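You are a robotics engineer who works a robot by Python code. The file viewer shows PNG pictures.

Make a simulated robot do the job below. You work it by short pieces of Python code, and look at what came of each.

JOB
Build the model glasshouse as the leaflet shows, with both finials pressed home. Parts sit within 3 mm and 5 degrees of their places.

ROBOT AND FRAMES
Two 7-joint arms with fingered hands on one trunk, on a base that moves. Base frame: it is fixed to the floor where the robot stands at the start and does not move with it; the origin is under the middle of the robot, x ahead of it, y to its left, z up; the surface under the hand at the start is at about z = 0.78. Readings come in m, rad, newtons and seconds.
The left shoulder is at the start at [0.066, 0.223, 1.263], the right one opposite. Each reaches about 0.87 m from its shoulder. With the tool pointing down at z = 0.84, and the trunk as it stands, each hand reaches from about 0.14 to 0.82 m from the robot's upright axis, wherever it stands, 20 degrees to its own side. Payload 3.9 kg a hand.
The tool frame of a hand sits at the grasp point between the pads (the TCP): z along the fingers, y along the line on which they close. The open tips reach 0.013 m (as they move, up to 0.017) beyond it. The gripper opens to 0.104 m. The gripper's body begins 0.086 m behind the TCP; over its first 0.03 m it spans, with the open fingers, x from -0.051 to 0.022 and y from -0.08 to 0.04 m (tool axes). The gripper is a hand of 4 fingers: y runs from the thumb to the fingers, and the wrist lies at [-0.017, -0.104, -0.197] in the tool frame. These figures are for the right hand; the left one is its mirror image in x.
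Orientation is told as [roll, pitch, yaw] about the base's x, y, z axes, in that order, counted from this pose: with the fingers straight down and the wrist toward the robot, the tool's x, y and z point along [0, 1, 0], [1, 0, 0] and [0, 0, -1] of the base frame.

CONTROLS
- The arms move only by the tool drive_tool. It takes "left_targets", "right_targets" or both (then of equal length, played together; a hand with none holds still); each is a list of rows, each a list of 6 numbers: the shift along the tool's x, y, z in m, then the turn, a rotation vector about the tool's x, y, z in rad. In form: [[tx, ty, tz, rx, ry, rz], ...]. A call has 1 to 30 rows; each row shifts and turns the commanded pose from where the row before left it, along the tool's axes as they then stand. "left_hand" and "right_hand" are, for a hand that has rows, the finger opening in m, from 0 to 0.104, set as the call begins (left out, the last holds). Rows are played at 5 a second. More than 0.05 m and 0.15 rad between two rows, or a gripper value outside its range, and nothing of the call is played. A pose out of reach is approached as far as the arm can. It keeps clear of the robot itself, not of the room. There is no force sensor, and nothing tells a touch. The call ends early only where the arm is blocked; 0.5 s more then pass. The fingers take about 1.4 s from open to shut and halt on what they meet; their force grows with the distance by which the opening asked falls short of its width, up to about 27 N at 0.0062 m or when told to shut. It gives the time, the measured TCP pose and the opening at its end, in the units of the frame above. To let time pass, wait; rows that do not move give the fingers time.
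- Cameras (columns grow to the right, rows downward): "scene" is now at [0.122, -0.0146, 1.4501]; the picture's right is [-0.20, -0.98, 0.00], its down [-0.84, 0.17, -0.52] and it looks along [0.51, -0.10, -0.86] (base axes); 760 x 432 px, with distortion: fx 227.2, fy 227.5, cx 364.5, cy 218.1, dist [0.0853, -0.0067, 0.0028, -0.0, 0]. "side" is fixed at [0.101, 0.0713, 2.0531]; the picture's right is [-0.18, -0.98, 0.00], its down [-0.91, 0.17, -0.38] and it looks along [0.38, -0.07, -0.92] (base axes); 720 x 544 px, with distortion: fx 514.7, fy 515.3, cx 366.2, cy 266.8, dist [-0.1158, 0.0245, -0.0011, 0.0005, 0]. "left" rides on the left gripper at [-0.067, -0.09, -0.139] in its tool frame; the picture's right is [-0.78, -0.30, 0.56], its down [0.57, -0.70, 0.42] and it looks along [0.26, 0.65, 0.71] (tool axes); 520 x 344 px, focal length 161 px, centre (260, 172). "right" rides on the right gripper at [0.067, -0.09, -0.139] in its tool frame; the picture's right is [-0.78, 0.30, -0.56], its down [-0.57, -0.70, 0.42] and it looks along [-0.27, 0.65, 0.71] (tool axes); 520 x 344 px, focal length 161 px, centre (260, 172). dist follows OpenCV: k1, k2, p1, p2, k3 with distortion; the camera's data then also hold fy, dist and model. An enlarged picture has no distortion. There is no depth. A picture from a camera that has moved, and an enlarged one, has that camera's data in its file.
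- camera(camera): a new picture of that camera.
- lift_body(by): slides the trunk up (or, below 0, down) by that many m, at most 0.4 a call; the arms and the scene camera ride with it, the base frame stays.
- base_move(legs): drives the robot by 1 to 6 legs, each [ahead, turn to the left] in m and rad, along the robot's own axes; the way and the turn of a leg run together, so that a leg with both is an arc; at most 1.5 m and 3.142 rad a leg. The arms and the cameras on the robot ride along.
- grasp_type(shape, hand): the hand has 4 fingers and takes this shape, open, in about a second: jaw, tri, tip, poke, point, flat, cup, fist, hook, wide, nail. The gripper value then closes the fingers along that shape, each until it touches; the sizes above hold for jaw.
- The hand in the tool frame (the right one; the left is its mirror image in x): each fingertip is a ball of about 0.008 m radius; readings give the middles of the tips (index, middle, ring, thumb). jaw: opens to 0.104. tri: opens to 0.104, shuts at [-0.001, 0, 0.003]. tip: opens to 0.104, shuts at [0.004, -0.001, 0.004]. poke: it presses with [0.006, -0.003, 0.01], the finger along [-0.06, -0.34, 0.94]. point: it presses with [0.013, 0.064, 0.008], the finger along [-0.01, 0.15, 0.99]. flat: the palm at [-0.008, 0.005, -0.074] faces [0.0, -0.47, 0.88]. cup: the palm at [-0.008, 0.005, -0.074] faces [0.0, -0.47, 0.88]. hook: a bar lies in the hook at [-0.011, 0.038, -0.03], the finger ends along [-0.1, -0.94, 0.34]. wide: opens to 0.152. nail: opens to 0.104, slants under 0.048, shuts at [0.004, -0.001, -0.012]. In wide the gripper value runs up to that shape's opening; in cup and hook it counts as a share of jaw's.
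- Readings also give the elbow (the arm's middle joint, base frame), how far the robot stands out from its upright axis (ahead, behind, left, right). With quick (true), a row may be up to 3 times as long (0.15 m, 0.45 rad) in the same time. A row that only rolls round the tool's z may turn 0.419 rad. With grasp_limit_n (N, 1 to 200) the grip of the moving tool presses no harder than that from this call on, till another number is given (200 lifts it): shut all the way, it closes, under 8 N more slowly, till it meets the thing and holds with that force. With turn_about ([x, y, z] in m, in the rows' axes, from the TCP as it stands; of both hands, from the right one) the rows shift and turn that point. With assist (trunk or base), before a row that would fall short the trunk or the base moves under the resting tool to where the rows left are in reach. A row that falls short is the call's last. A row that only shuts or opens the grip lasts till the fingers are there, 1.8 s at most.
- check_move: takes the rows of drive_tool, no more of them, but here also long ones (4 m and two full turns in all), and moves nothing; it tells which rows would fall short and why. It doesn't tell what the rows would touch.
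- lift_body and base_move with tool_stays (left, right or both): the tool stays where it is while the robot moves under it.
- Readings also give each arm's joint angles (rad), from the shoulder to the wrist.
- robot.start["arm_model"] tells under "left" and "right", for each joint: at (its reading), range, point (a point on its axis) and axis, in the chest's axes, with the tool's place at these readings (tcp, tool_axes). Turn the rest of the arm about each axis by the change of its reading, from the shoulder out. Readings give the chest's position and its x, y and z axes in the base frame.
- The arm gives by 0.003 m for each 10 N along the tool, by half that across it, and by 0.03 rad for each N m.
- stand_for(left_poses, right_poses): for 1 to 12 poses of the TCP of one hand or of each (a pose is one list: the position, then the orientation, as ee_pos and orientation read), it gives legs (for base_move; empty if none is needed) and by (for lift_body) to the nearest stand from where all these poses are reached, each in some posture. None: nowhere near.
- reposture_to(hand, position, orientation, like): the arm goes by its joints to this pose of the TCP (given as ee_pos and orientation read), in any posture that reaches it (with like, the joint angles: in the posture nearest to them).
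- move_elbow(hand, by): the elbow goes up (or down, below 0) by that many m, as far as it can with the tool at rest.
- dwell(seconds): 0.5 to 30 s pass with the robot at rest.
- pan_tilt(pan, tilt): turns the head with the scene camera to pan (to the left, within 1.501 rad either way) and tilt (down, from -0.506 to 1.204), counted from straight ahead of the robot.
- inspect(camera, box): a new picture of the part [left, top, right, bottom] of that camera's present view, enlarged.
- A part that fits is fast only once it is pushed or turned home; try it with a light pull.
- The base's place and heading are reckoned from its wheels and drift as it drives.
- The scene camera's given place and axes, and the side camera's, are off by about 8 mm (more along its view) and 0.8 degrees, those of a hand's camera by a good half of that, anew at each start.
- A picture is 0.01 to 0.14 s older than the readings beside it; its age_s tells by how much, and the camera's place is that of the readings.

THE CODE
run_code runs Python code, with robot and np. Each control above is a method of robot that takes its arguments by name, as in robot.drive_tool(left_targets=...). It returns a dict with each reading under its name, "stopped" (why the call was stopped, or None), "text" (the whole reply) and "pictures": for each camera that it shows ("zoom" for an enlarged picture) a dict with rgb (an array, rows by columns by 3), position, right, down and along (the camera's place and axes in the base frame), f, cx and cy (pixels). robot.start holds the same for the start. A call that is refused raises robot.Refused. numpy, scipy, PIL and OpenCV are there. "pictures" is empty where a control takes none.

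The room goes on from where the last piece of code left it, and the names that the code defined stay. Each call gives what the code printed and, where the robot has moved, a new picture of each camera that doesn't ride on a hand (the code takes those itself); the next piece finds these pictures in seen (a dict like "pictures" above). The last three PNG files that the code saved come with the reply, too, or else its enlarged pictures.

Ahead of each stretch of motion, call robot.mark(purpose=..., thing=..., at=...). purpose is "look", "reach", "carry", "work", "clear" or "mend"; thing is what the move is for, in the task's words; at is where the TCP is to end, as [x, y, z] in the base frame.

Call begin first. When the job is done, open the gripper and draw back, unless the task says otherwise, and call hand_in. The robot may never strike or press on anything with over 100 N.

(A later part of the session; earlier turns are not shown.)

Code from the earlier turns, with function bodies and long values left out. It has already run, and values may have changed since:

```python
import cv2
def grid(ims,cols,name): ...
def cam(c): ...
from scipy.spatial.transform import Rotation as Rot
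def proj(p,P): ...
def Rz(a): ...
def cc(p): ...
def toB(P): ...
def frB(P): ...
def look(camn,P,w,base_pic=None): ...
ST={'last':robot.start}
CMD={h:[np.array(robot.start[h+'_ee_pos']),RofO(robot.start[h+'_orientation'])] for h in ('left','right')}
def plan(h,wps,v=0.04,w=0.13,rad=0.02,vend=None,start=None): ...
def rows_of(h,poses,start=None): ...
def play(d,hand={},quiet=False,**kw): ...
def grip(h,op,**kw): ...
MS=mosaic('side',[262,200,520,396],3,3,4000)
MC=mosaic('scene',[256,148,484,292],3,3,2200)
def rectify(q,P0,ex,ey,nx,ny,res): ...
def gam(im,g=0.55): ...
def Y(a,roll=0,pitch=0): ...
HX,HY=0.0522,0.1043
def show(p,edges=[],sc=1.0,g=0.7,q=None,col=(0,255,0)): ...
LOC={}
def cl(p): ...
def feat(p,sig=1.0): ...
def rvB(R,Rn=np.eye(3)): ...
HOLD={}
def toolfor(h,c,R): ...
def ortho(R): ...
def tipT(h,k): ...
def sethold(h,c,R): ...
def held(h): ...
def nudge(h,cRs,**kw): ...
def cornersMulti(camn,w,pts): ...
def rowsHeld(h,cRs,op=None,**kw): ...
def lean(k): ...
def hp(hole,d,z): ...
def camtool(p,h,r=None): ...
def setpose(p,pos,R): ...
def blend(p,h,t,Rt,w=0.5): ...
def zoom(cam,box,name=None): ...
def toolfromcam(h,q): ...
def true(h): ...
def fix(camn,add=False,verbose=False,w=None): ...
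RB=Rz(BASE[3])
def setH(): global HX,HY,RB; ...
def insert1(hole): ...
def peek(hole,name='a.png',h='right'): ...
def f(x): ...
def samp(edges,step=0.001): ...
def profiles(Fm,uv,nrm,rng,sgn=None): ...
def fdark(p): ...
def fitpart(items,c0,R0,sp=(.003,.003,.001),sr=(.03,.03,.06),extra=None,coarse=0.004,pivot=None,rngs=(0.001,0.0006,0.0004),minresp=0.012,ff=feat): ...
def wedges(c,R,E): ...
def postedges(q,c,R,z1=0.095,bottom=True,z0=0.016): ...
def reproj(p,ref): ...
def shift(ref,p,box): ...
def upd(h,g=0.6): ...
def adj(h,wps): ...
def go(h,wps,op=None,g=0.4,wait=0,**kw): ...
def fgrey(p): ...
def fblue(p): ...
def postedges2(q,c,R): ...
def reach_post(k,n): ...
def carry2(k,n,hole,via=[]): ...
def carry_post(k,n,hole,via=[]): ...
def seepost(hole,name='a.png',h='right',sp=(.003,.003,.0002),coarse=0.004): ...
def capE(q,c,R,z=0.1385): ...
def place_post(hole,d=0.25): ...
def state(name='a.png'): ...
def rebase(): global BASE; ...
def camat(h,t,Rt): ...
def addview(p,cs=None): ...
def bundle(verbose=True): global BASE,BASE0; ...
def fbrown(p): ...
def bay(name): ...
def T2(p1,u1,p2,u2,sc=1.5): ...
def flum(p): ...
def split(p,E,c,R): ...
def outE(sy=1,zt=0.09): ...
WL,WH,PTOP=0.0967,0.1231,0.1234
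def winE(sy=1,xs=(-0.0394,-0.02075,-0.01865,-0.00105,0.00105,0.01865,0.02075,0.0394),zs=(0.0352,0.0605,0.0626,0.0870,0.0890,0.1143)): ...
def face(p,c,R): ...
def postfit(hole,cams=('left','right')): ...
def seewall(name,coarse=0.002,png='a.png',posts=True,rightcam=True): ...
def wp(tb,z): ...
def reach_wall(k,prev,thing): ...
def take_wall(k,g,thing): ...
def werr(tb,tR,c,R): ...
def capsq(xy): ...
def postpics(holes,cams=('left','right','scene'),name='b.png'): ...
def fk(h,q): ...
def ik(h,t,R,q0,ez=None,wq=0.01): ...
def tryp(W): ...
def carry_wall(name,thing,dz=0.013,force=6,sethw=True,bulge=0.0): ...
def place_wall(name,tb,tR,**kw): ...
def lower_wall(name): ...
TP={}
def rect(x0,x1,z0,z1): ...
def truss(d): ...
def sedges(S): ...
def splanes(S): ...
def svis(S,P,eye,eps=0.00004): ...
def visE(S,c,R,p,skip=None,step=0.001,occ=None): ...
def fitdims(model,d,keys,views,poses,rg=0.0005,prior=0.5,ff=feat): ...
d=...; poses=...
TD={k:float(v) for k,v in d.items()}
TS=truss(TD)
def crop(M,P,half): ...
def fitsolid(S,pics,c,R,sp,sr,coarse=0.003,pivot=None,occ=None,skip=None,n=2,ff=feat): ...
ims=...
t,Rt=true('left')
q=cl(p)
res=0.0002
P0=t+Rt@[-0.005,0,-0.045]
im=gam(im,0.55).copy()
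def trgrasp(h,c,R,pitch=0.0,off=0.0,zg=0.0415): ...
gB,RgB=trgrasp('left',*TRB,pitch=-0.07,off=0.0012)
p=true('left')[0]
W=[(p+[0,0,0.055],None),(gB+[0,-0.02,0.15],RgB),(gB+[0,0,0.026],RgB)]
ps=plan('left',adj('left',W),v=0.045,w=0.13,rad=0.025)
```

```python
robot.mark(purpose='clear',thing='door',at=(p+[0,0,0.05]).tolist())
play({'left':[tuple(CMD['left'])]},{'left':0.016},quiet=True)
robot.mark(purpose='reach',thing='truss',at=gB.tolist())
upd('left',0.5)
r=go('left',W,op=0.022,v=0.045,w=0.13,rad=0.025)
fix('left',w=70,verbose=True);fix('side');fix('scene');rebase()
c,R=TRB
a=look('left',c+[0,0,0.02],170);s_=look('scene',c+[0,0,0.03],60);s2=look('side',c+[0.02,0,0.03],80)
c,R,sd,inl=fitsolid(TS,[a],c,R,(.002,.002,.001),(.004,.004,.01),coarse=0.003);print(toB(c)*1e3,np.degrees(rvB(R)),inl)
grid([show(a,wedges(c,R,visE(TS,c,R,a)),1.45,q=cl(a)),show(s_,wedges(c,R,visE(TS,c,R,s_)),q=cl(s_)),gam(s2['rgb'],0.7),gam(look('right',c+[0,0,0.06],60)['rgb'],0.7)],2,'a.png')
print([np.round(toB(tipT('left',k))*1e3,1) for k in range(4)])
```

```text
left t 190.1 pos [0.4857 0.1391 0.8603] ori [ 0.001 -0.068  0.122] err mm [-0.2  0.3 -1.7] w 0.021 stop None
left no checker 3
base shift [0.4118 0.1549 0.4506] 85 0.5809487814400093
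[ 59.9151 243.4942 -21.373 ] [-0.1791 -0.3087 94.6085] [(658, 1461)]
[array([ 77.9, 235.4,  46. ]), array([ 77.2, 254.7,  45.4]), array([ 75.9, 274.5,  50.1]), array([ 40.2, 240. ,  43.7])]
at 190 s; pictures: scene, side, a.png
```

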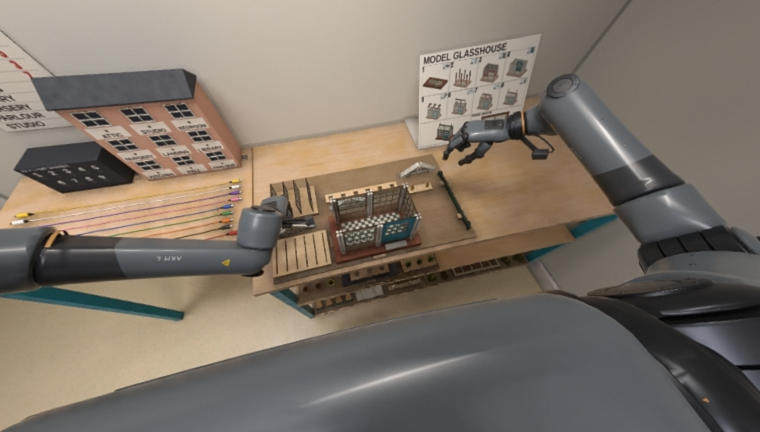

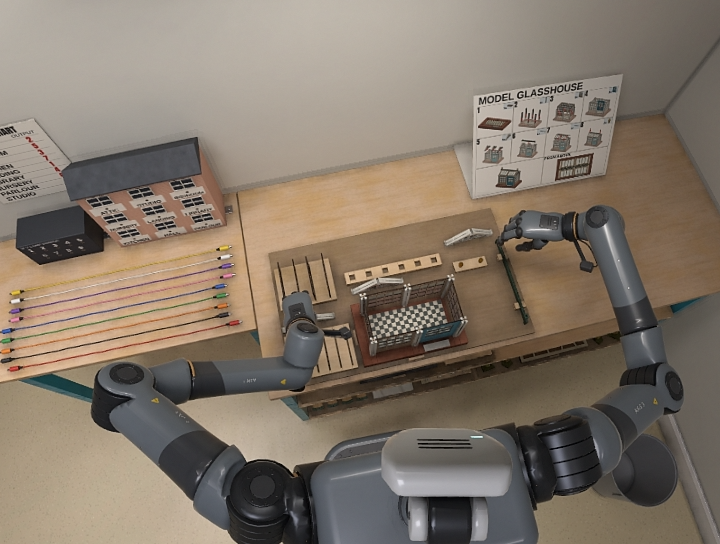

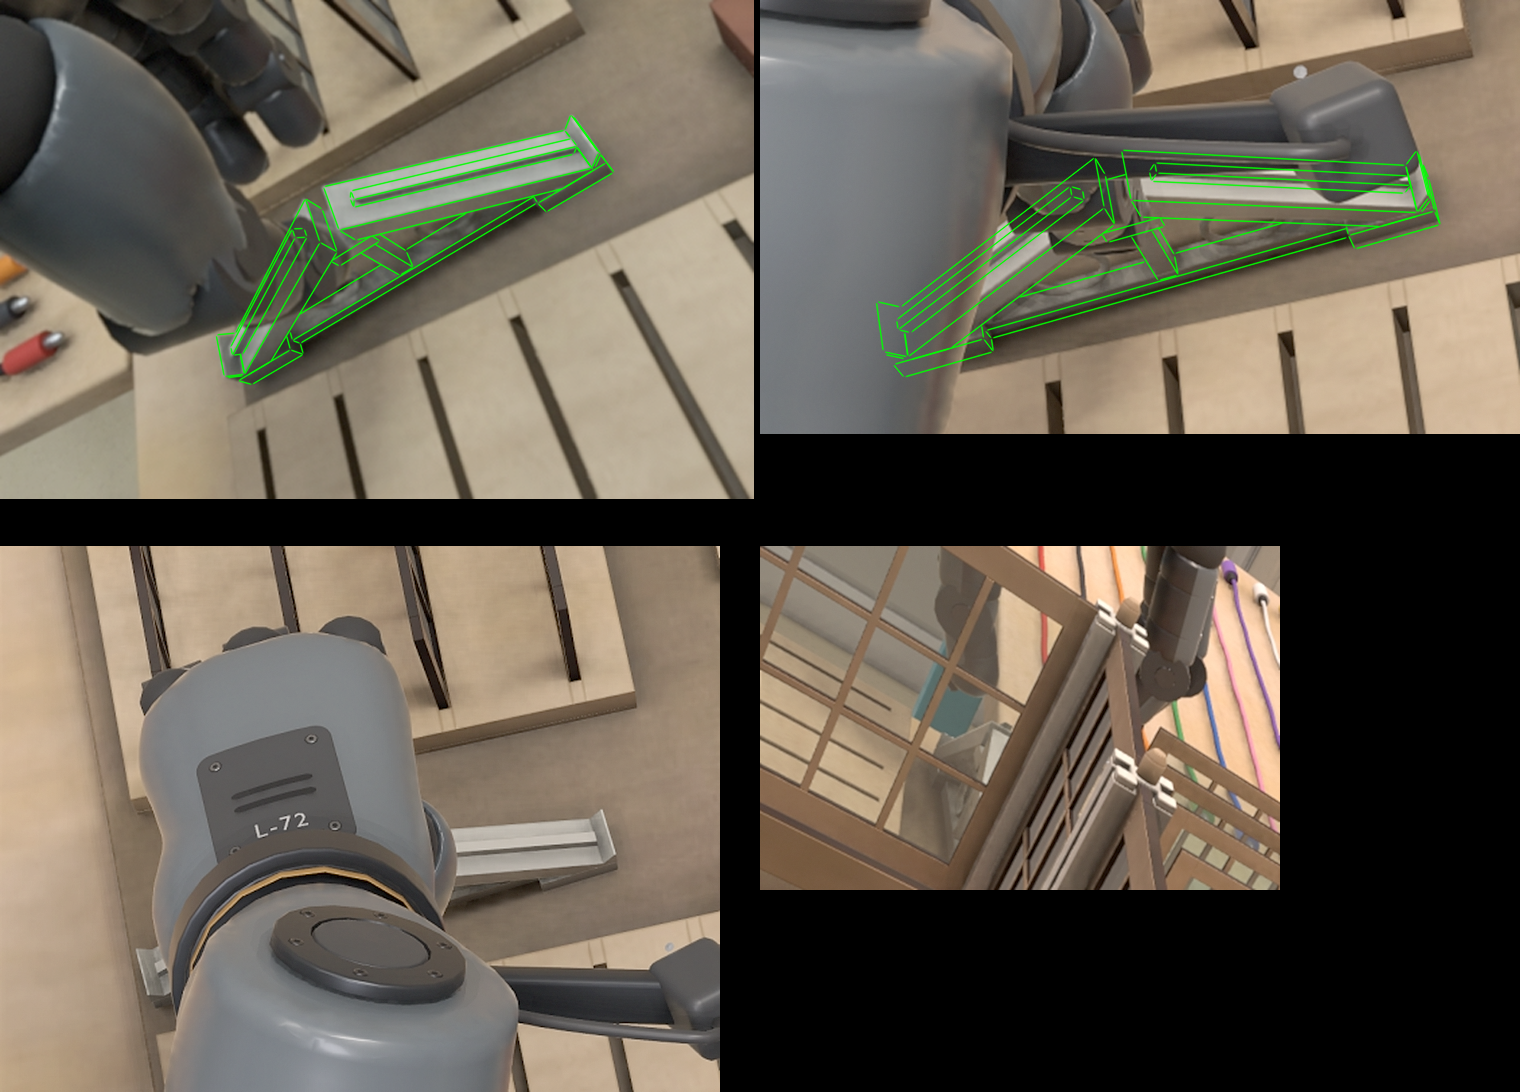

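```python
TRB2=[c,R]
fix('right',w=110)
def gridview(p,P0,ex,ey,n=(700,600),res=0.0002,g=0.6,step=10,lab=(0,0)):
    im=gam(rectify(cl(p),P0,ex,ey,n[0],n[1],res),g).copy();s=0.001/res
    for k in range(-200,201,step):
        u_=int(n[0]/2+k*s);v_=int(n[1]/2+k*s)
        if 0<=u_<n[0]: cv2.line(im,(u_,0),(u_,n[1]),(0,140,140),1);cv2.putText(im,str(lab[0]+k),(u_,n[1]-6),0,0.4,(255,255,0))
        if 0<=v_<n[1]: cv2.line(im,(0,v_),(n[0],v_),(0,140,140),1);cv2.putText(im,str(lab[1]-k),(2,v_),0,0.4,(255,255,0))
    return im
p=look('right',frB([0.10,0.252,0.07]),40)
grid([gridview(p,frB([0.10,0.252,0.07]),RB[:,0],-RB[:,2],n=(800,800),res=0.0001,lab=(100,70)),gam(p['rgb'],0.6)],2,'a.png')
```

```text
at 190 s; pictures: a.png
```

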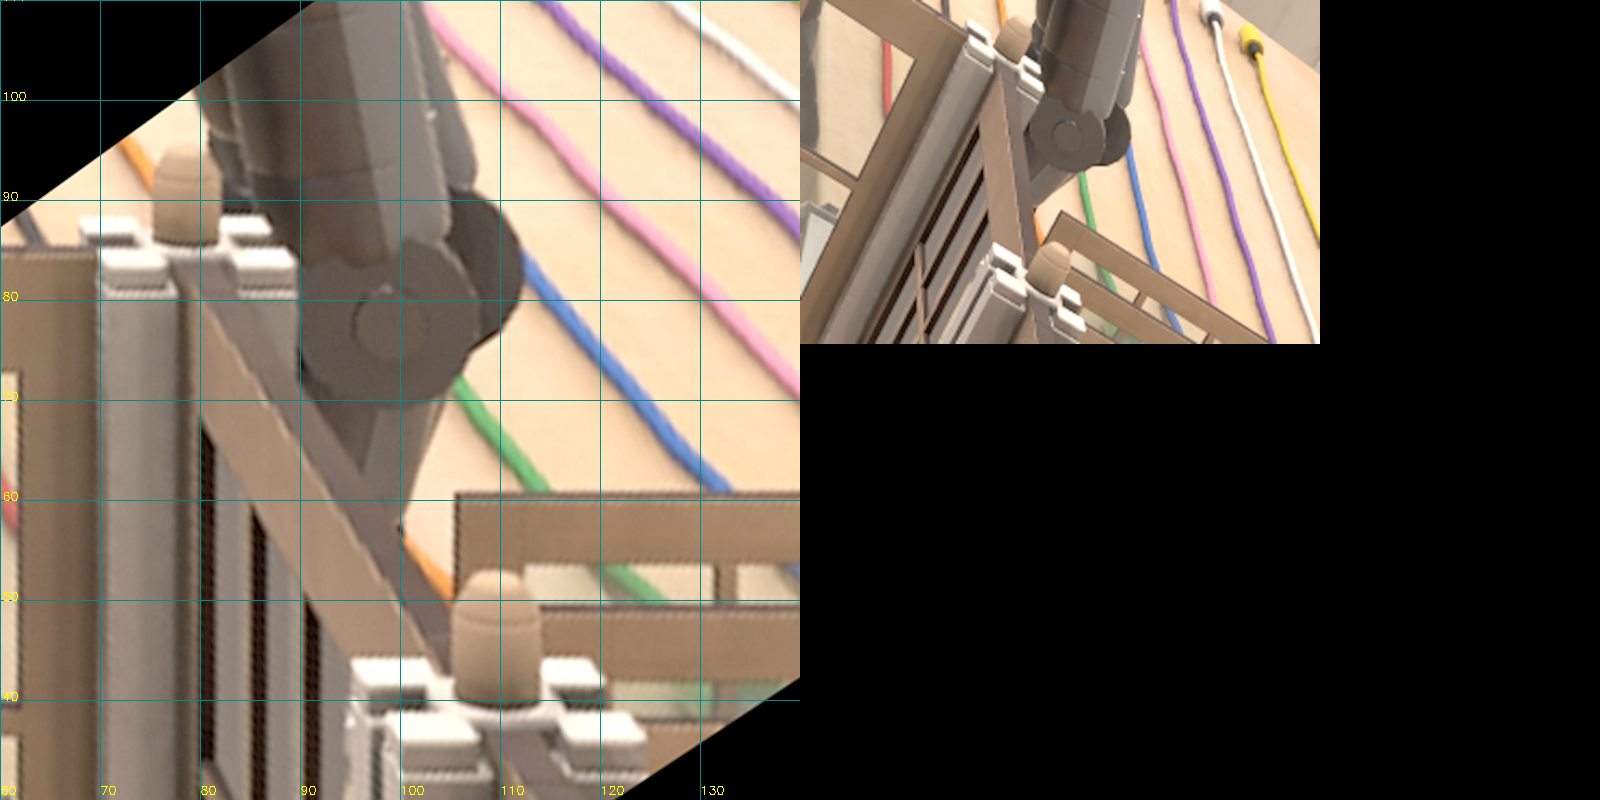

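```python
gB,RgB=trgrasp('left',*TRB2,pitch=-0.07,off=0.0014,zg=0.042)
upd('left',0.7)
r=go('left',[(gB,RgB)],v=0.012,quiet=True,g=0)
print([np.round(toB(tipT('left',k))*1e3,1) for k in range(4)])
r=grip('left',0.0,grasp_limit_n=6);print(r['left_fingertips'])
def handocc(h):
    """points not hidden by the fingers of hand h (rough capsules)"""
    t,Rt=true(h);F=np.array(ST['last'][h+'_fingertips']);caps=[]
    for k in range(3): caps.append((F[k],F[k]+[0,0.02,-0.035],0.0095))
    caps+=[(F[3],F[3]+[0,-0.012,-0.02],0.0105),(F[3]+[0,-0.012,-0.02],np.array([0,-0.035,-0.05]),0.013),(np.array([0,-0.032,-0.055]),np.array([0,-0.04,-0.10]),0.022)]
    B=np.array([np.r_[t+Rt@(a+(b-a)*s_),r_] for a,b,r_ in caps for s_ in np.linspace(0,1,8)])
    def occ(W,q):
        V=q['position']-W;L=np.linalg.norm(V,axis=1);V=V/L[:,None];D=B[None,:,:3]-W[:,None,:];s_=np.einsum('nkj,nj->nk',D,V).clip(0,None)
        return (np.linalg.norm(D-s_[...,None]*V[:,None,:],axis=2)>B[None,:,3]).all(1)
    return occ
c,R=TRB2
a=look('left',c+[0,0,0.02],190);s_=look('scene',c+[0,0,0.03],60)
c,R,sd,inl=fitsolid(TS,[a],c,R,(.002,.002,.001),(.04,.04,.04),coarse=0.003,occ=handocc('left'),pivot=(0,0,0.04));print(toB(c)*1e3,np.degrees(rvB(R,Rz(np.pi/2))),inl)
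sethold('left',c,R);print(HOLD['left'])
grid([show(a,wedges(c,R,visE(TS,c,R,a,occ=handocc('left'))),1.45,q=cl(a)),show(s_,wedges(c,R,visE(TS,c,R,s_)),q=cl(s_))],2,'a.png')
```

```text
[array([ 76.8, 237.2,  22.5]), array([ 76.1, 256.5,  21.9]), array([ 74.9, 276.4,  26.6]), array([ 39.1, 241.7,  20.2])]
left t 192.2 pos [0.4859 0.1405 0.8372] ori [ 0.001 -0.068  0.123] err mm [ 0.9  1.6 -0.2] w 0.0094 stop None
[[-0.0081, 0.0142, 0.0035], [0.0115, 0.0142, 0.0037], [0.029, 0.008, -0.0001], [0.0002, -0.0125, 0.0025]]
[ 60.6116 244.2454 -20.4513] [-0.4081 -1.4189  4.511 ] [(386, 760)]
(array([-0.0003, -0.0009,  0.0457]), array([[ 1.    ,  0.0028,  0.0092],
       [ 0.0024, -0.999 ,  0.0435],
       [ 0.0093, -0.0435, -0.999 ]]))
at 192 s; pictures: scene, side, a.png
```

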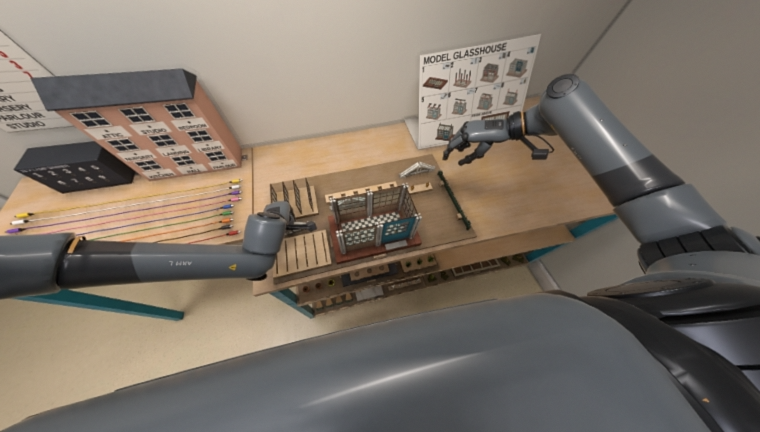

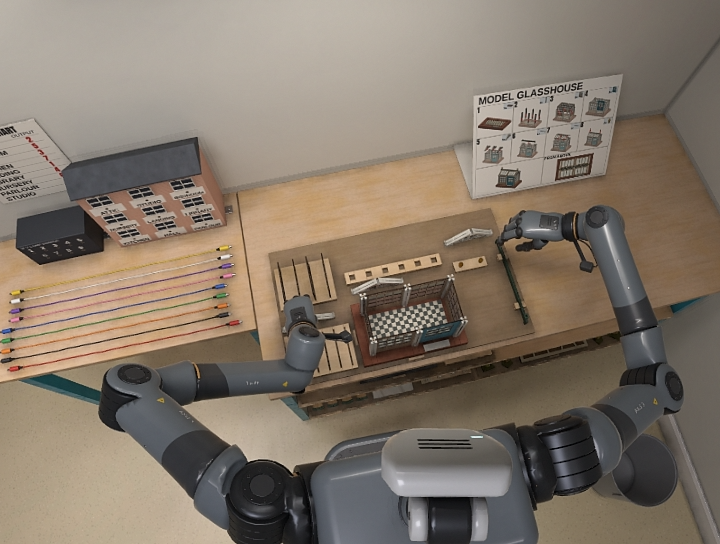

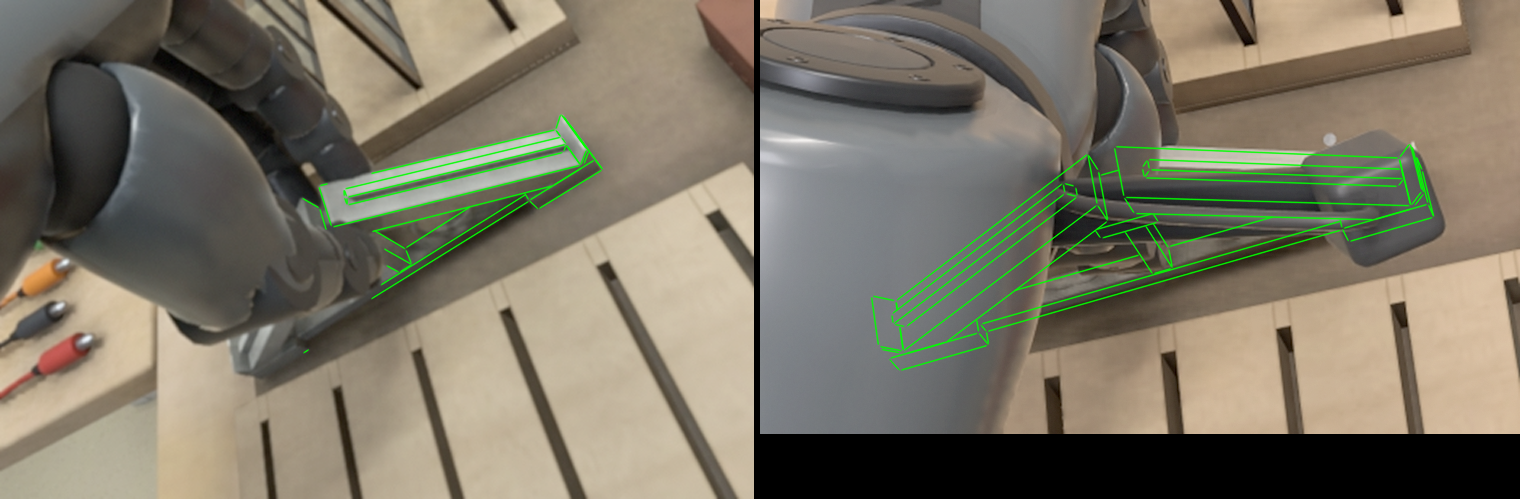

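```python
def handocc(h):
    t,Rt=true(h);F=np.array(ST['last'][h+'_fingertips']);caps=[]
    for k in range(3): caps.append((F[k],F[k]+[0,0.02,-0.035],0.009))
    caps+=[(F[3],F[3]+[0,-0.011,-0.02],0.009),(F[3]+[0,-0.011,-0.02],np.array([0,-0.032,-0.05]),0.009),(np.array([0,-0.028,-0.058]),np.array([0,-0.03,-0.10]),0.014)]
    B=np.array([np.r_[t+Rt@(a+(b-a)*s_),r_] for a,b,r_ in caps for s_ in np.linspace(0,1,8)])
    def occ(W,q):
        V=q['position']-W;L=np.linalg.norm(V,axis=1);V=V/L[:,None];D=B[None,:,:3]-W[:,None,:];s_=np.einsum('nkj,nj->nk',D,V).clip(0,None)
        return (np.linalg.norm(D-s_[...,None]*V[:,None,:],axis=2)>B[None,:,3]).all(1)
    return occ
PEG=0.1305
def seetruss(h,yb,Rn,coarse=0.003,others=('right',),png='a.png'):
    fix(h)
    for o_ in others: fix(o_,w=110 if o_ in('left','right') else None)
    c,R=held(h);oc=handocc(h)
    own=[look(h,c+R@[0,0,0.02],190),look(h,c+R@[-0.045,0,0.008],80),look(h,c+R@[0.045,0,0.008],80)]
    oth=[]
    for o_ in others:
        q=cam(o_);dist=np.linalg.norm(q['position']-c);oth.append(look(o_,c+R@[0,0,0.015],min(200,max(40,0.165*q['f']/dist))))
    c,R,sd,inl=fitsolid(TS,own+oth,c,R,(.002,.002,.002),(.04,.04,.04),coarse=coarse,occ=oc,pivot=(0,0,0.04))
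    sethold(h,c,R);e=[]
    for s_ in(-1,1): e.append(toB(c+R@[s_*HX,0,0])-toB(frB([0,yb,PTOP])+Rn@[s_*HX,0,0]))
    print('holes-pegs mm',np.round(np.array(e)*1e3,2).tolist(),'rot',np.round(np.degrees(Rot.from_matrix(R@Rn.T).as_rotvec()),2),inl,'hold',np.round(HOLD[h][0]*1e3,1))
    caps=capsq((-HX,yb))+capsq((HX,yb))
    ims=[show(p,wedges(c,R,visE(TS,c,R,p,occ=oc))+caps,760/p['rgb'].shape[1],q=cl(p)) for p in own[1:]+oth]
    grid(ims,2,png);return c,R,np.array(e)
t0,R0t=true('left')
t1,R1t=toolfor('left',frB([0,HY,PEG+0.011]),RB)
Rm=Rot.from_matrix(R0t)*Rot.from_rotvec(Rot.from_matrix(R0t.T@R1t).as_rotvec()*0.4)
W=[(t0+[-0.004,0,0.085],R0t),(np.r_[t0[:2]+[-0.012,-0.008],t1[2]+0.02],Rm.as_matrix()),(t1+[0,0,0.022],R1t),(t1,R1t)]
ps=plan('left',adj('left',W),v=0.035,w=0.12,rad=0.02)
rr=robot.check_move(left_targets=rows_of('left',ps[:30]));print(len(ps),rr['text'][:80])
if 'every row' in rr['text']:
    robot.mark(purpose='carry',thing='truss',at=toolfor('left',frB([0,HY,PTOP]),RB)[0].tolist())
    play({'left':ps})
    c,R,e=seetruss('left',HY,RB,coarse=0.005)
```

```text
19 every row is in reach
left fingertips at the last pose, as now bent (base frame)
left t 196.6 pos [0.4329 0.002  1.0005] ori [ 0.013 -0.042 -1.528] err mm [ 0.6  2.3 -0.1] w 0.0082 stop None
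holes-pegs mm [[3.29, 5.43, 13.62], [3.14, 6.83, 19.0]] rot [ 0.9  -2.91  0.79] [(180, 1141), (231, 1141), (194, 1141), (210, 1195)] hold [ 2.2 -5.7 48.1]
at 197 s; pictures: scene, side, a.png
```

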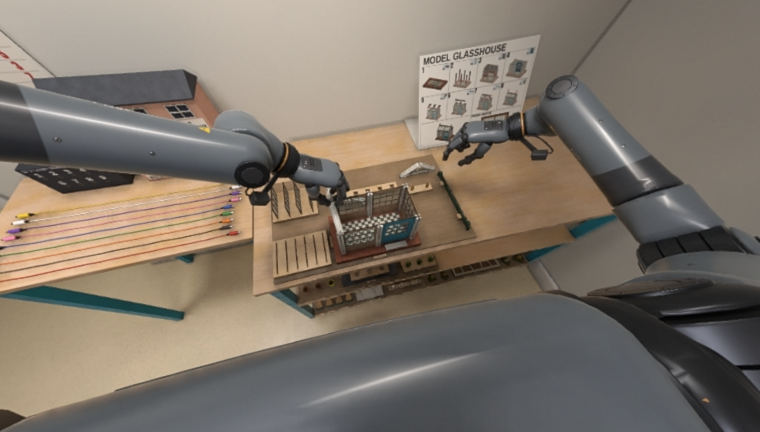

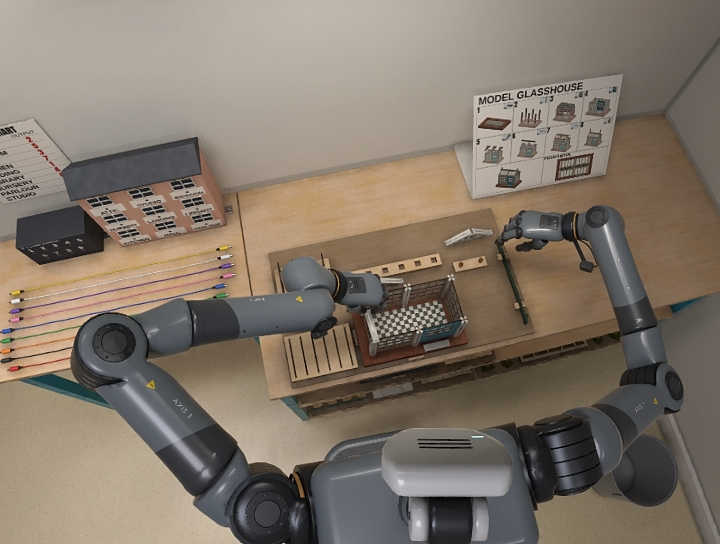

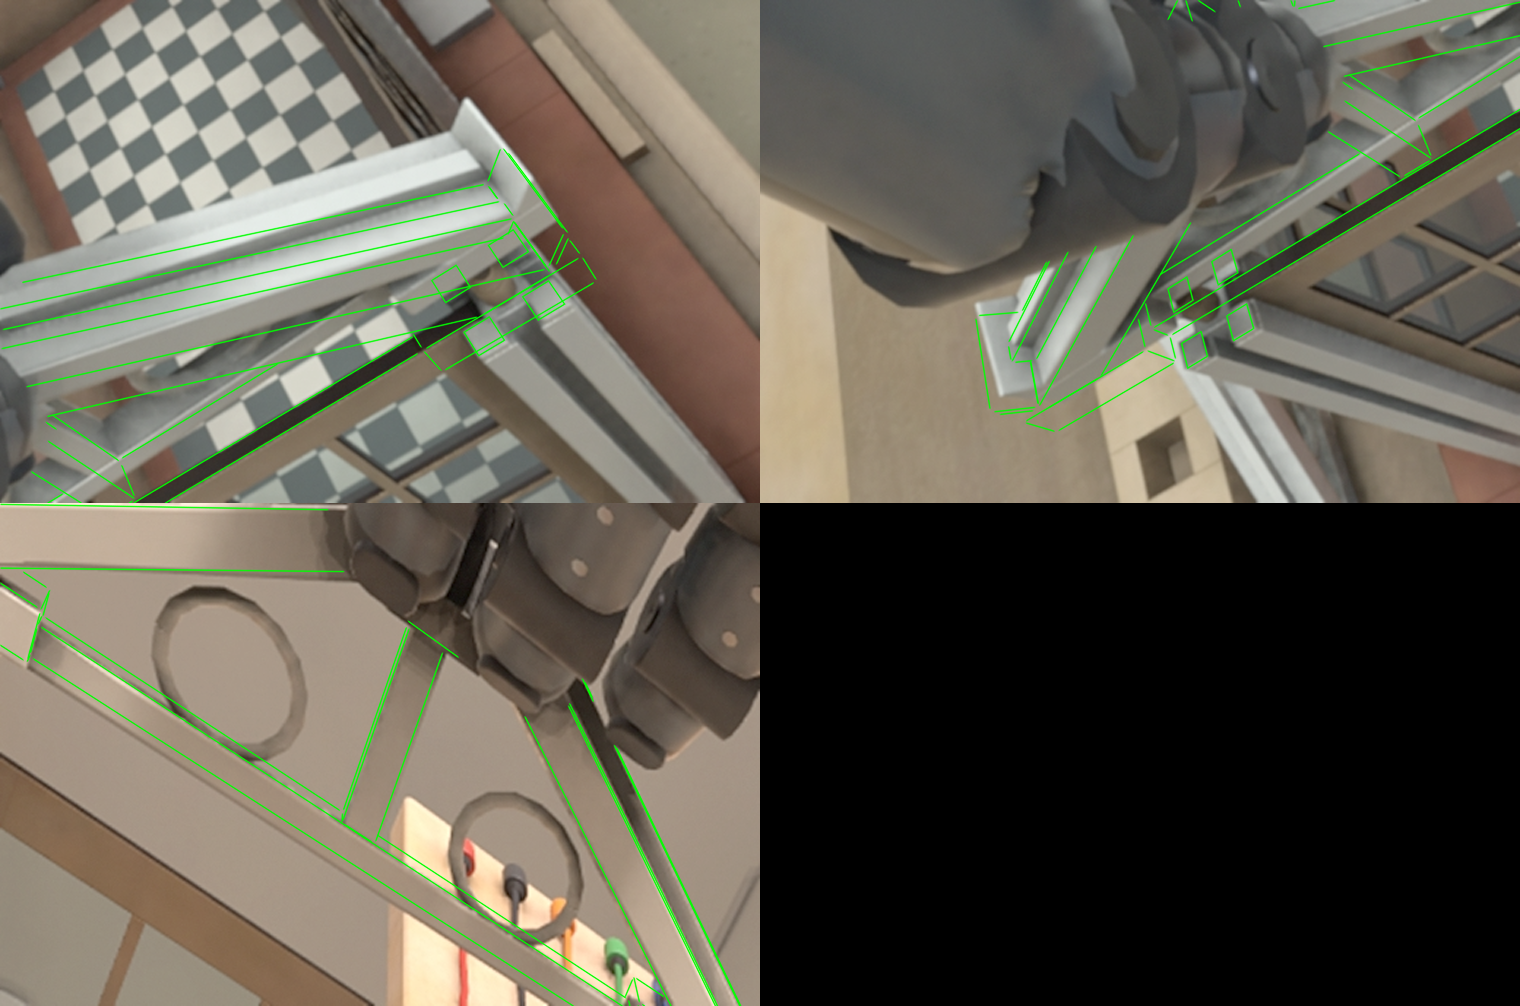

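```python
H0=(np.array([-0.0003,-0.0009,0.0457]),ortho(np.array([[1.,0.0028,0.0092],[0.0024,-0.999,0.0435],[0.0093,-0.0435,-0.999]])))
def fitbest(S,pics,c,R,sp,sr,coarses=(0,0.0015,0.003),**kw):
    best=None
    for co in coarses:
        o_=fitsolid(S,pics,c,R,sp,sr,coarse=co,**kw);sc=sum(i[0] for i in o_[3])
        if best is None or sc>best[0]: best=(sc,o_)
    return best[1]
def seetruss(h,yb,Rn,others=('right',),png='a.png',coarses=(0,0.0015,0.003)):
    fix(h)
    for o_ in others: fix(o_,w=110 if o_ in('left','right') else None)
    c,R=held(h);oc=handocc(h)
    own=[look(h,c+R@[0,0,0.02],190),look(h,c+R@[-0.045,0,0.008],80),look(h,c+R@[0.045,0,0.008],80)]
    oth=[]
    for o_ in others:
        q=cam(o_);uv=proj(cc(q),np.array([c+R@v_ for v_ in([-.075,0,-.02],[.075,0,-.02],[0,0,.05])]));w=max(np.ptp(uv[:,0]),np.ptp(uv[:,1])*1.5)*1.1
        oth.append(look(o_,c+R@[0,0,0.005],min(260,max(40,w))))
    c,R,sd,inl=fitbest(TS,own+oth,c,R,(.0015,.0015,.0015),(.04,.04,.04),coarses=coarses,occ=oc,pivot=(0,0,0.04))
    sethold(h,c,R);e=[]
    for s_ in(-1,1): e.append(toB(c+R@[s_*HX,0,0])-toB(frB([0,yb,PTOP])+Rn@[s_*HX,0,0]))
    print('holes-pegs mm',np.round(np.array(e)*1e3,2).tolist(),'rot',np.round(np.degrees(Rot.from_matrix(R@Rn.T).as_rotvec()),2),inl,'hold',np.round(HOLD[h][0]*1e3,1))
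    caps=capsq((-HX,yb))+capsq((HX,yb))
    ims=[show(p,wedges(c,R,visE(TS,c,R,p,occ=oc))+caps,760/p['rgb'].shape[1],q=cl(p)) for p in own[1:]+oth]
    grid(ims,2,png);return c,R,np.array(e)
HOLD['left']=H0
c,R,e=seetruss('left',HY,RB,others=('right','scene'))
```

```text
Traceback (most recent call last):
  File "code133", line 25, in <module>
    c,R,e=seetruss('left',HY,RB,others=('right','scene'))
          ~~~~~~~~^^^^^^^^^^^^^^^^^^^^^^^^^^^^^^^^^^^^^^^
  File "code133", line 15, in seetruss
    q=cam(o_);uv=proj(cc(q),np.array([c+R@v_ for v_ in([-.075,0,-.02],[.075,0,-.02],[0,0,.05])]));w=max(np.ptp(uv[:,0]),np.ptp(uv[:,1])*1.5)*1.1
                      ~~^^^
  File "code7", line 12, in cc
    def cc(p): e=CAL[p['cam']]; return corr(p,e[:3],e[3:])
                     ~^^^^^^^
KeyError: 'cam'
at 197 s; pictures: 2268_zoom.png, 2270_zoom.png, 2272_zoom.png
```

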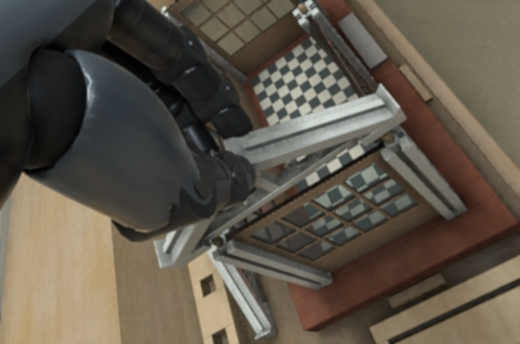

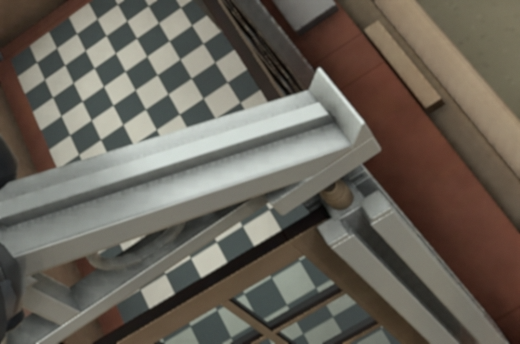

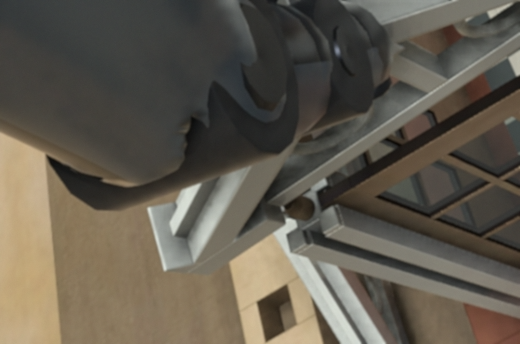

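```python
def lookbox(cm,Ps,mn=30,mx=300,pad=1.1):
    q=dict(robot.camera(camera=cm)['pictures'][cm]);q['cam']=cm;Ps=np.array(Ps)
    uv=proj(cc(q),Ps);H,W_=q['rgb'].shape[:2];w=max(np.ptp(uv[:,0]),np.ptp(uv[:,1])*W_/H)*pad
    m=(uv.min(0)+uv.max(0))/2;qq=cc(q);P=qq['position']+qq['along']+qq['right']*(m[0]-q['cx'])/q['f']+qq['down']*(m[1]-q['cy'])/q['f']
    return look(cm,P if cm in('left','right') else Ps.mean(0),float(np.clip(w,mn,mx)),base_pic=q)
def seetruss(h,yb,Rn,others=('right',),png='a.png',coarses=(0,0.0015,0.003)):
    fix(h)
    for o_ in others: fix(o_,w=110 if o_ in('left','right') else None)
    c,R=held(h);oc=handocc(h)
    own=[look(h,c+R@[0,0,0.02],190),look(h,c+R@[-0.045,0,0.008],80),look(h,c+R@[0.045,0,0.008],80)]
    oth=[lookbox(o_,[c+R@v_ for v_ in([-.072,0,-.025],[.072,0,-.025],[-.072,0,.012],[.072,0,.012],[0,0,.045])]) for o_ in others]
    c,R,sd,inl=fitbest(TS,own+oth,c,R,(.0015,.0015,.0015),(.04,.04,.04),coarses=coarses,occ=oc,pivot=(0,0,0.04))
    sethold(h,c,R);e=[]
    for s_ in(-1,1): e.append(toB(c+R@[s_*HX,0,0])-toB(frB([0,yb,PTOP])+Rn@[s_*HX,0,0]))
    print('holes-pegs mm',np.round(np.array(e)*1e3,2).tolist(),'rot',np.round(np.degrees(Rot.from_matrix(R@Rn.T).as_rotvec()),2),inl,'hold',np.round(HOLD[h][0]*1e3,1))
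    caps=capsq((-HX,yb))+capsq((HX,yb))
    ims=[show(p,wedges(c,R,visE(TS,c,R,p,occ=oc))+caps,760/p['rgb'].shape[1],q=cl(p)) for p in own[1:]+oth]
    grid(ims,2,png);ST['pics']=own+oth;return c,R,np.array(e)
HOLD['left']=H0
c,R,e=seetruss('left',HY,RB,others=('right','scene'))
```

```text
holes-pegs mm [[2.91, -3.29, 14.9], [2.73, 2.03, 18.01]] rot [-5.73 -2.09  2.83] [(476, 1055), (542, 1055), (292, 1055), (265, 1129), (422, 779)] hold [ 1.8  1.1 48.2]
at 197 s; pictures: a.png
```

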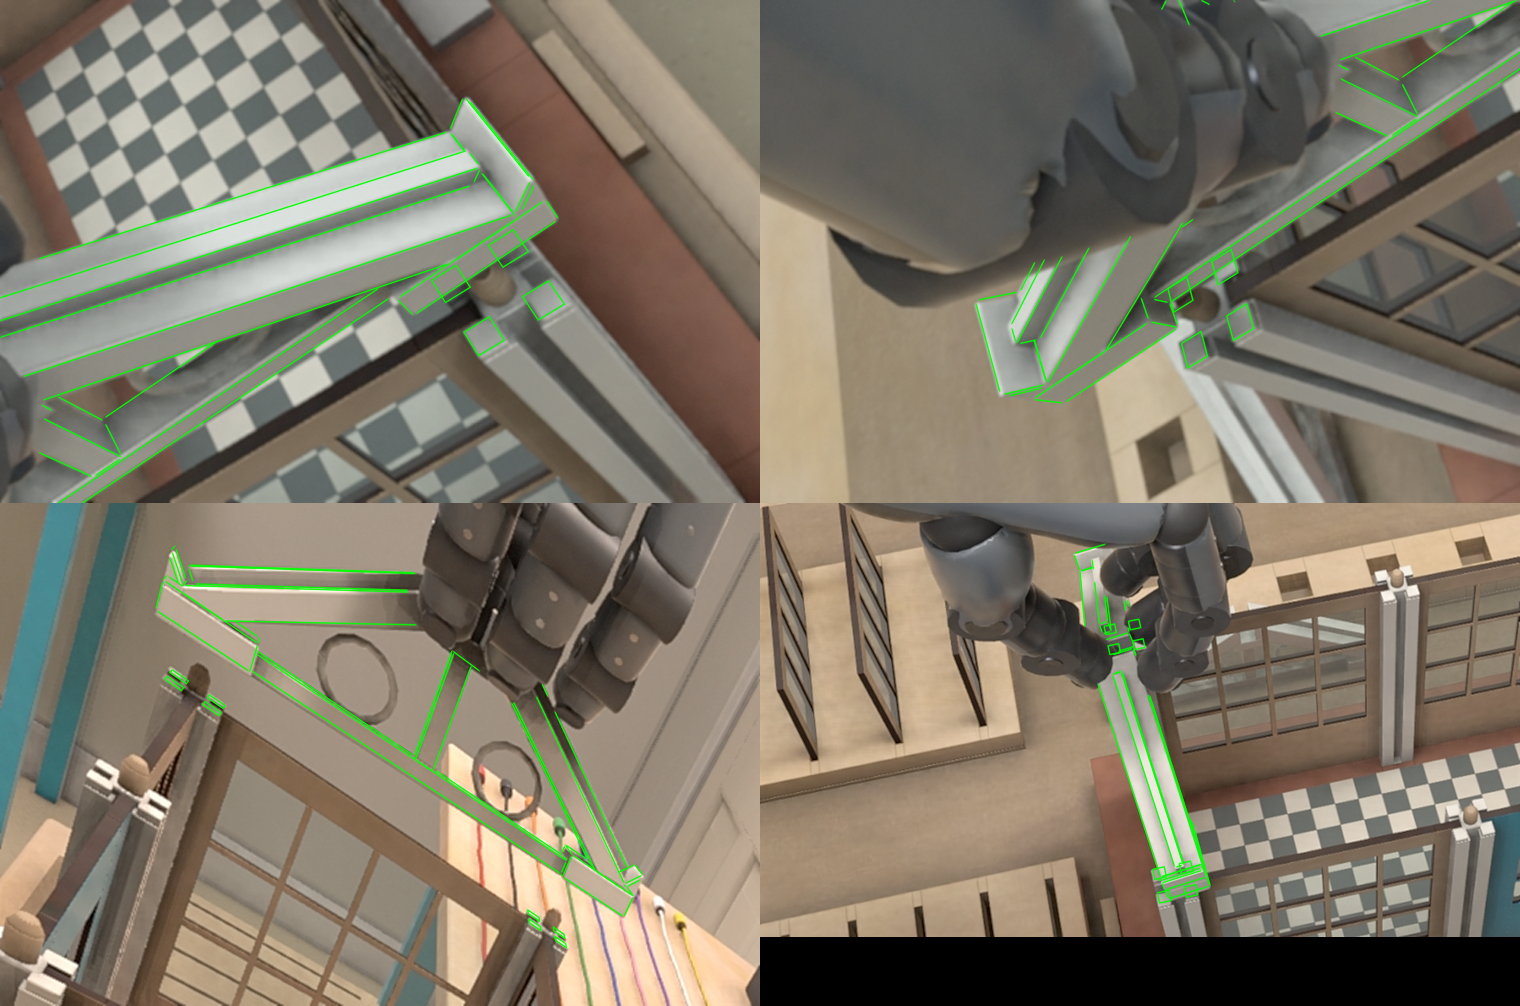

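```python
_truss0=truss
def truss(d):
    S=_truss0(d);p,y0,y1=S[-1];p=p.copy();p[:2,1]=d.get('t0',0)*1e-3;S[-1]=(p,y0,y1);return S
TD['t0']=0.0
P_=ST['pics'];fr=[look('right',c+R@[x_,0,0.012],45) for x_ in(-0.04,0,0.04)]
LOCs=dict(LOC)
poses=[[c,R]];d=dict(TD)
for rg in (0.0008,0.0006,0.0005):
    d,poses=fitdims(truss,d,['f0','f1','fh','rt','e','lip','rh','kw','th','t0','ty','ap','W','rw'],[(p,0) for p in [P_[1],P_[2],P_[4]]+fr],poses,rg=rg,prior=0.3)
print({k:round(float(v),2) for k,v in d.items()},toB(poses[0][0])*1e3,toB(c)*1e3,np.degrees(rvB(poses[0][1])))
S=truss(d);c2,R2=poses[0]
grid([show(p,wedges(c2,R2,visE(S,c2,R2,p)),1.45,q=cl(p)) for p in fr+[P_[1]]],2,'a.png')
```

```text
{'W': 7.08, 'f0': 45.27, 'f1': 67.76, 'fh': 7.57, 'n': 3.17, 'ap': 52.06, 'sl': 35.02, 'rt': 9.21, 'e': 63.78, 'lip': 6.82, 'rw': 1.43, 'rh': 3.55, 'r0': 7.99, 'sw': 6.98, 's0': 35.78, 's1': 40.44, 'kw': 2.49, 'ky': 2.98, 'ty': 2.86, 'th': 5.56, 't0': -0.49} [  3.0159 103.9679 139.2328] [  2.8182 104.0633 139.8555] [-5.939  -2.1748  2.9002]
at 197 s; pictures: a.png
```

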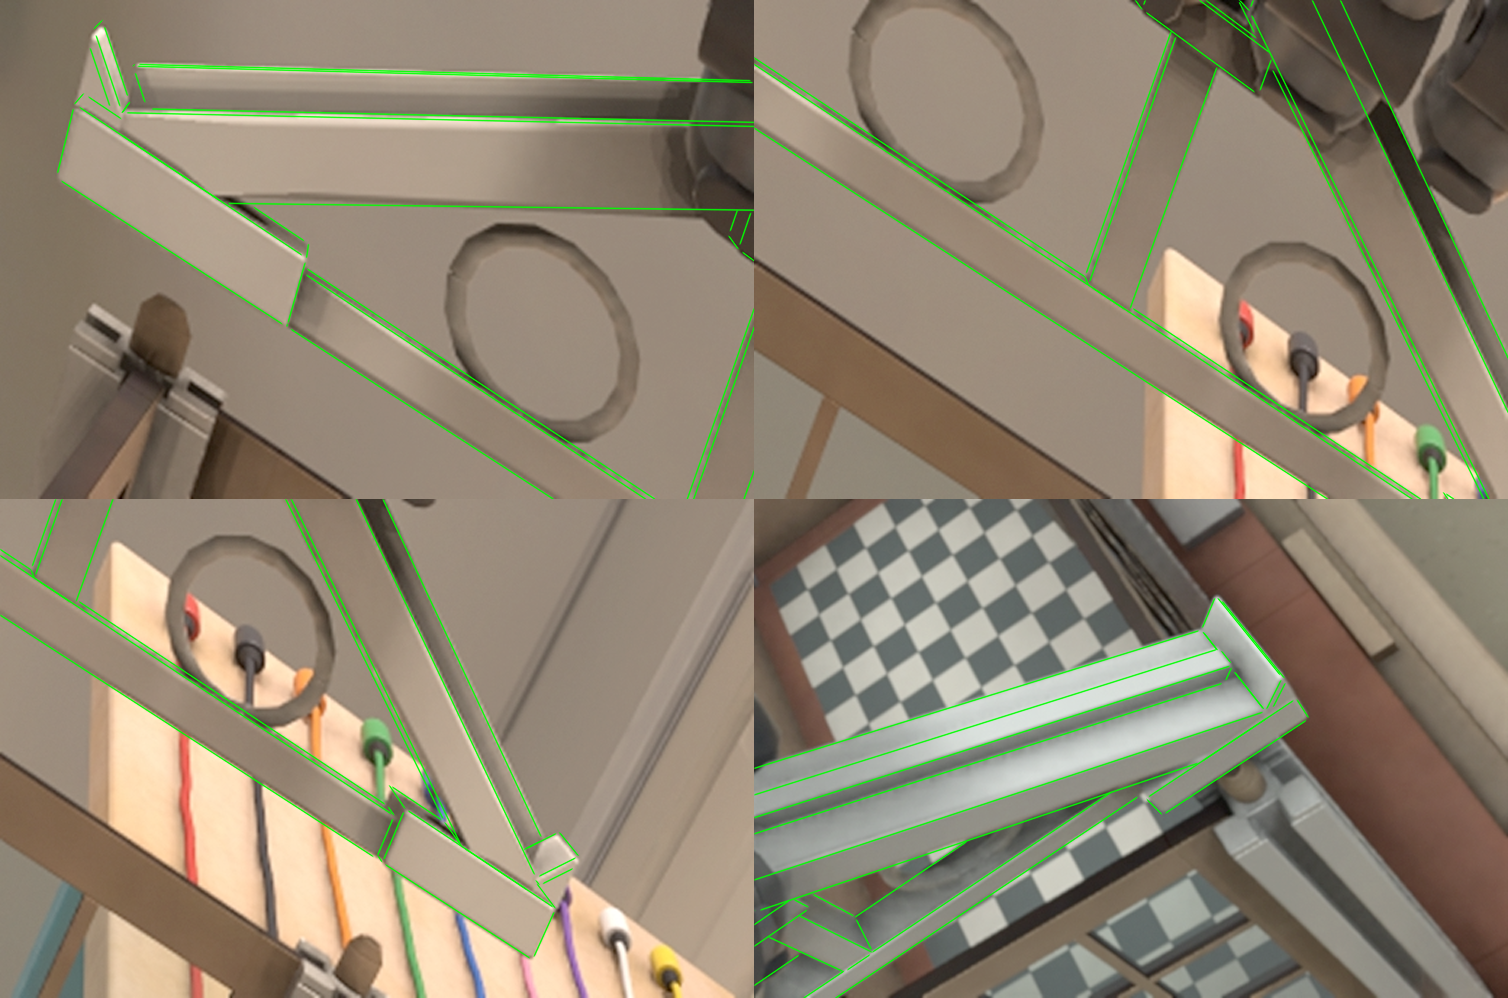

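```python
TD={k:float(v) for k,v in d.items()};TD['t0']=-0.2;TD['s0']+=0.7;TD['s1']+=0.7;TS=truss(TD)
sethold('left',c2,R2)
r=nudge('left',[(frB([0,HY,PEG+0.007]),RB),(frB([0,HY,PEG+0.0025]),RB)],v=0.004,w=0.05,rad=0.001)
c,R,e=seetruss('left',HY,RB,others=('right','scene'))
```

```text
left t 198.1 pos [ 0.4329 -0.0038  0.9938] ori [-0.028  0.058 -1.579] err mm [ 1.6  0.8 -0.7] w 0.0082 stop None
holes-pegs mm [[0.86, -0.49, 9.37], [0.86, -0.49, 9.63]] rot [-0.09 -0.15  0.  ] [(424, 1038), (492, 1038), (278, 1038), (369, 1181), (622, 789)] hold [ 2.1  1.6 49.4]
at 198 s; pictures: scene, side, a.png
```

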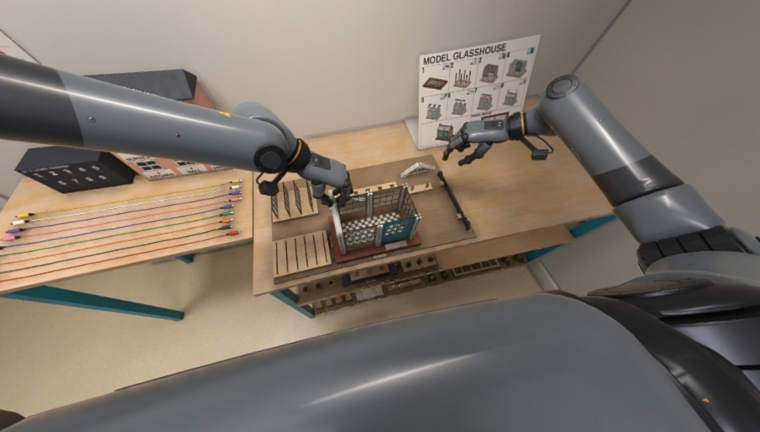

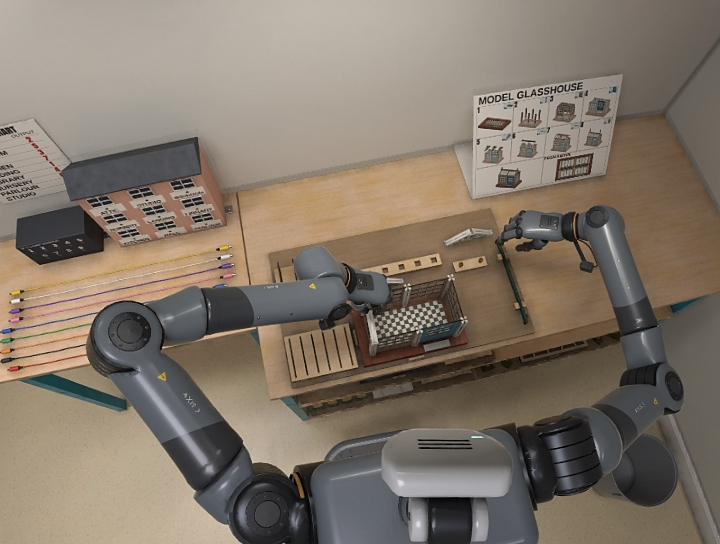

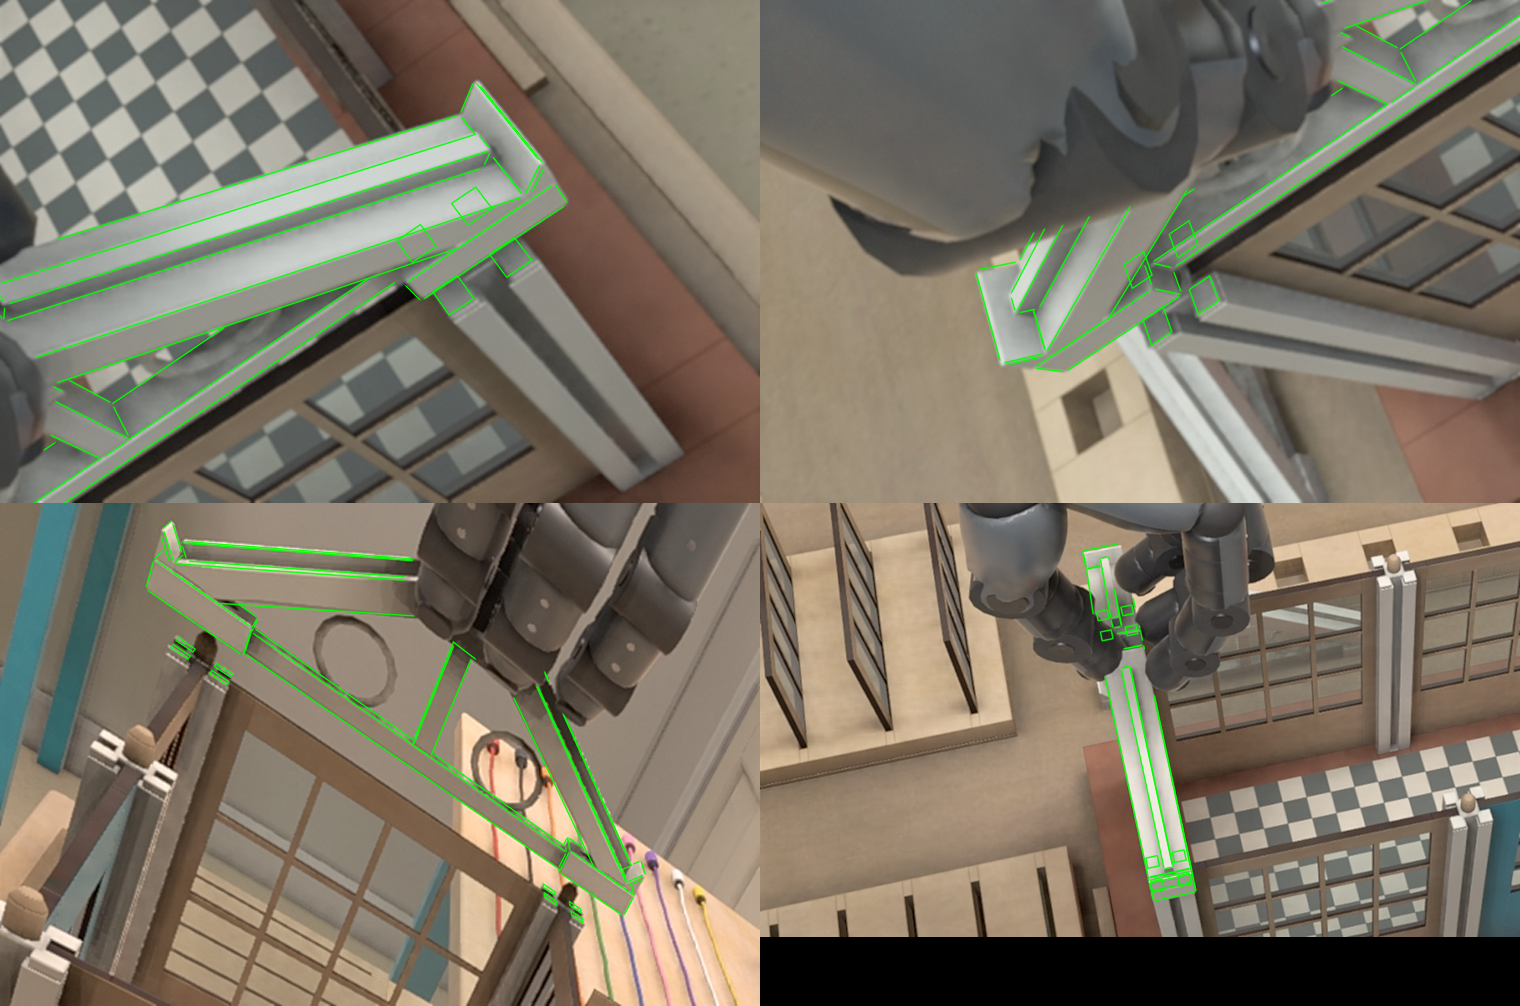

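```python
z0=(true('left')[0]-CMD['left'][0])[2]
r=rowsHeld('left',[(frB([0,HY,PTOP+z_]),RB) for z_ in (0.0085,0.007,0.005,0.003)])
c,R,e=seetruss('left',HY,RB,others=('right','scene'),coarses=(0,0.0015));print('lag',((true('left')[0]-CMD['left'][0])[2]-z0)*1e3)
```

```text
left t 199.1 pos [ 0.4321 -0.0023  0.9874] ori [-0.028  0.058 -1.579] err mm [ 1.5  1.9 -0.6] w 0.0083 stop None
holes-pegs mm [[-0.47, 0.08, 3.05], [-0.47, 0.11, 3.14]] rot [-0.   -0.05  0.02] [(424, 1043), (503, 1043), (259, 1043), (397, 1176), (656, 792)] hold [ 2.1  1.4 49.3]
lag -0.012557763935272526
at 199 s; pictures: scene, side, a.png
```

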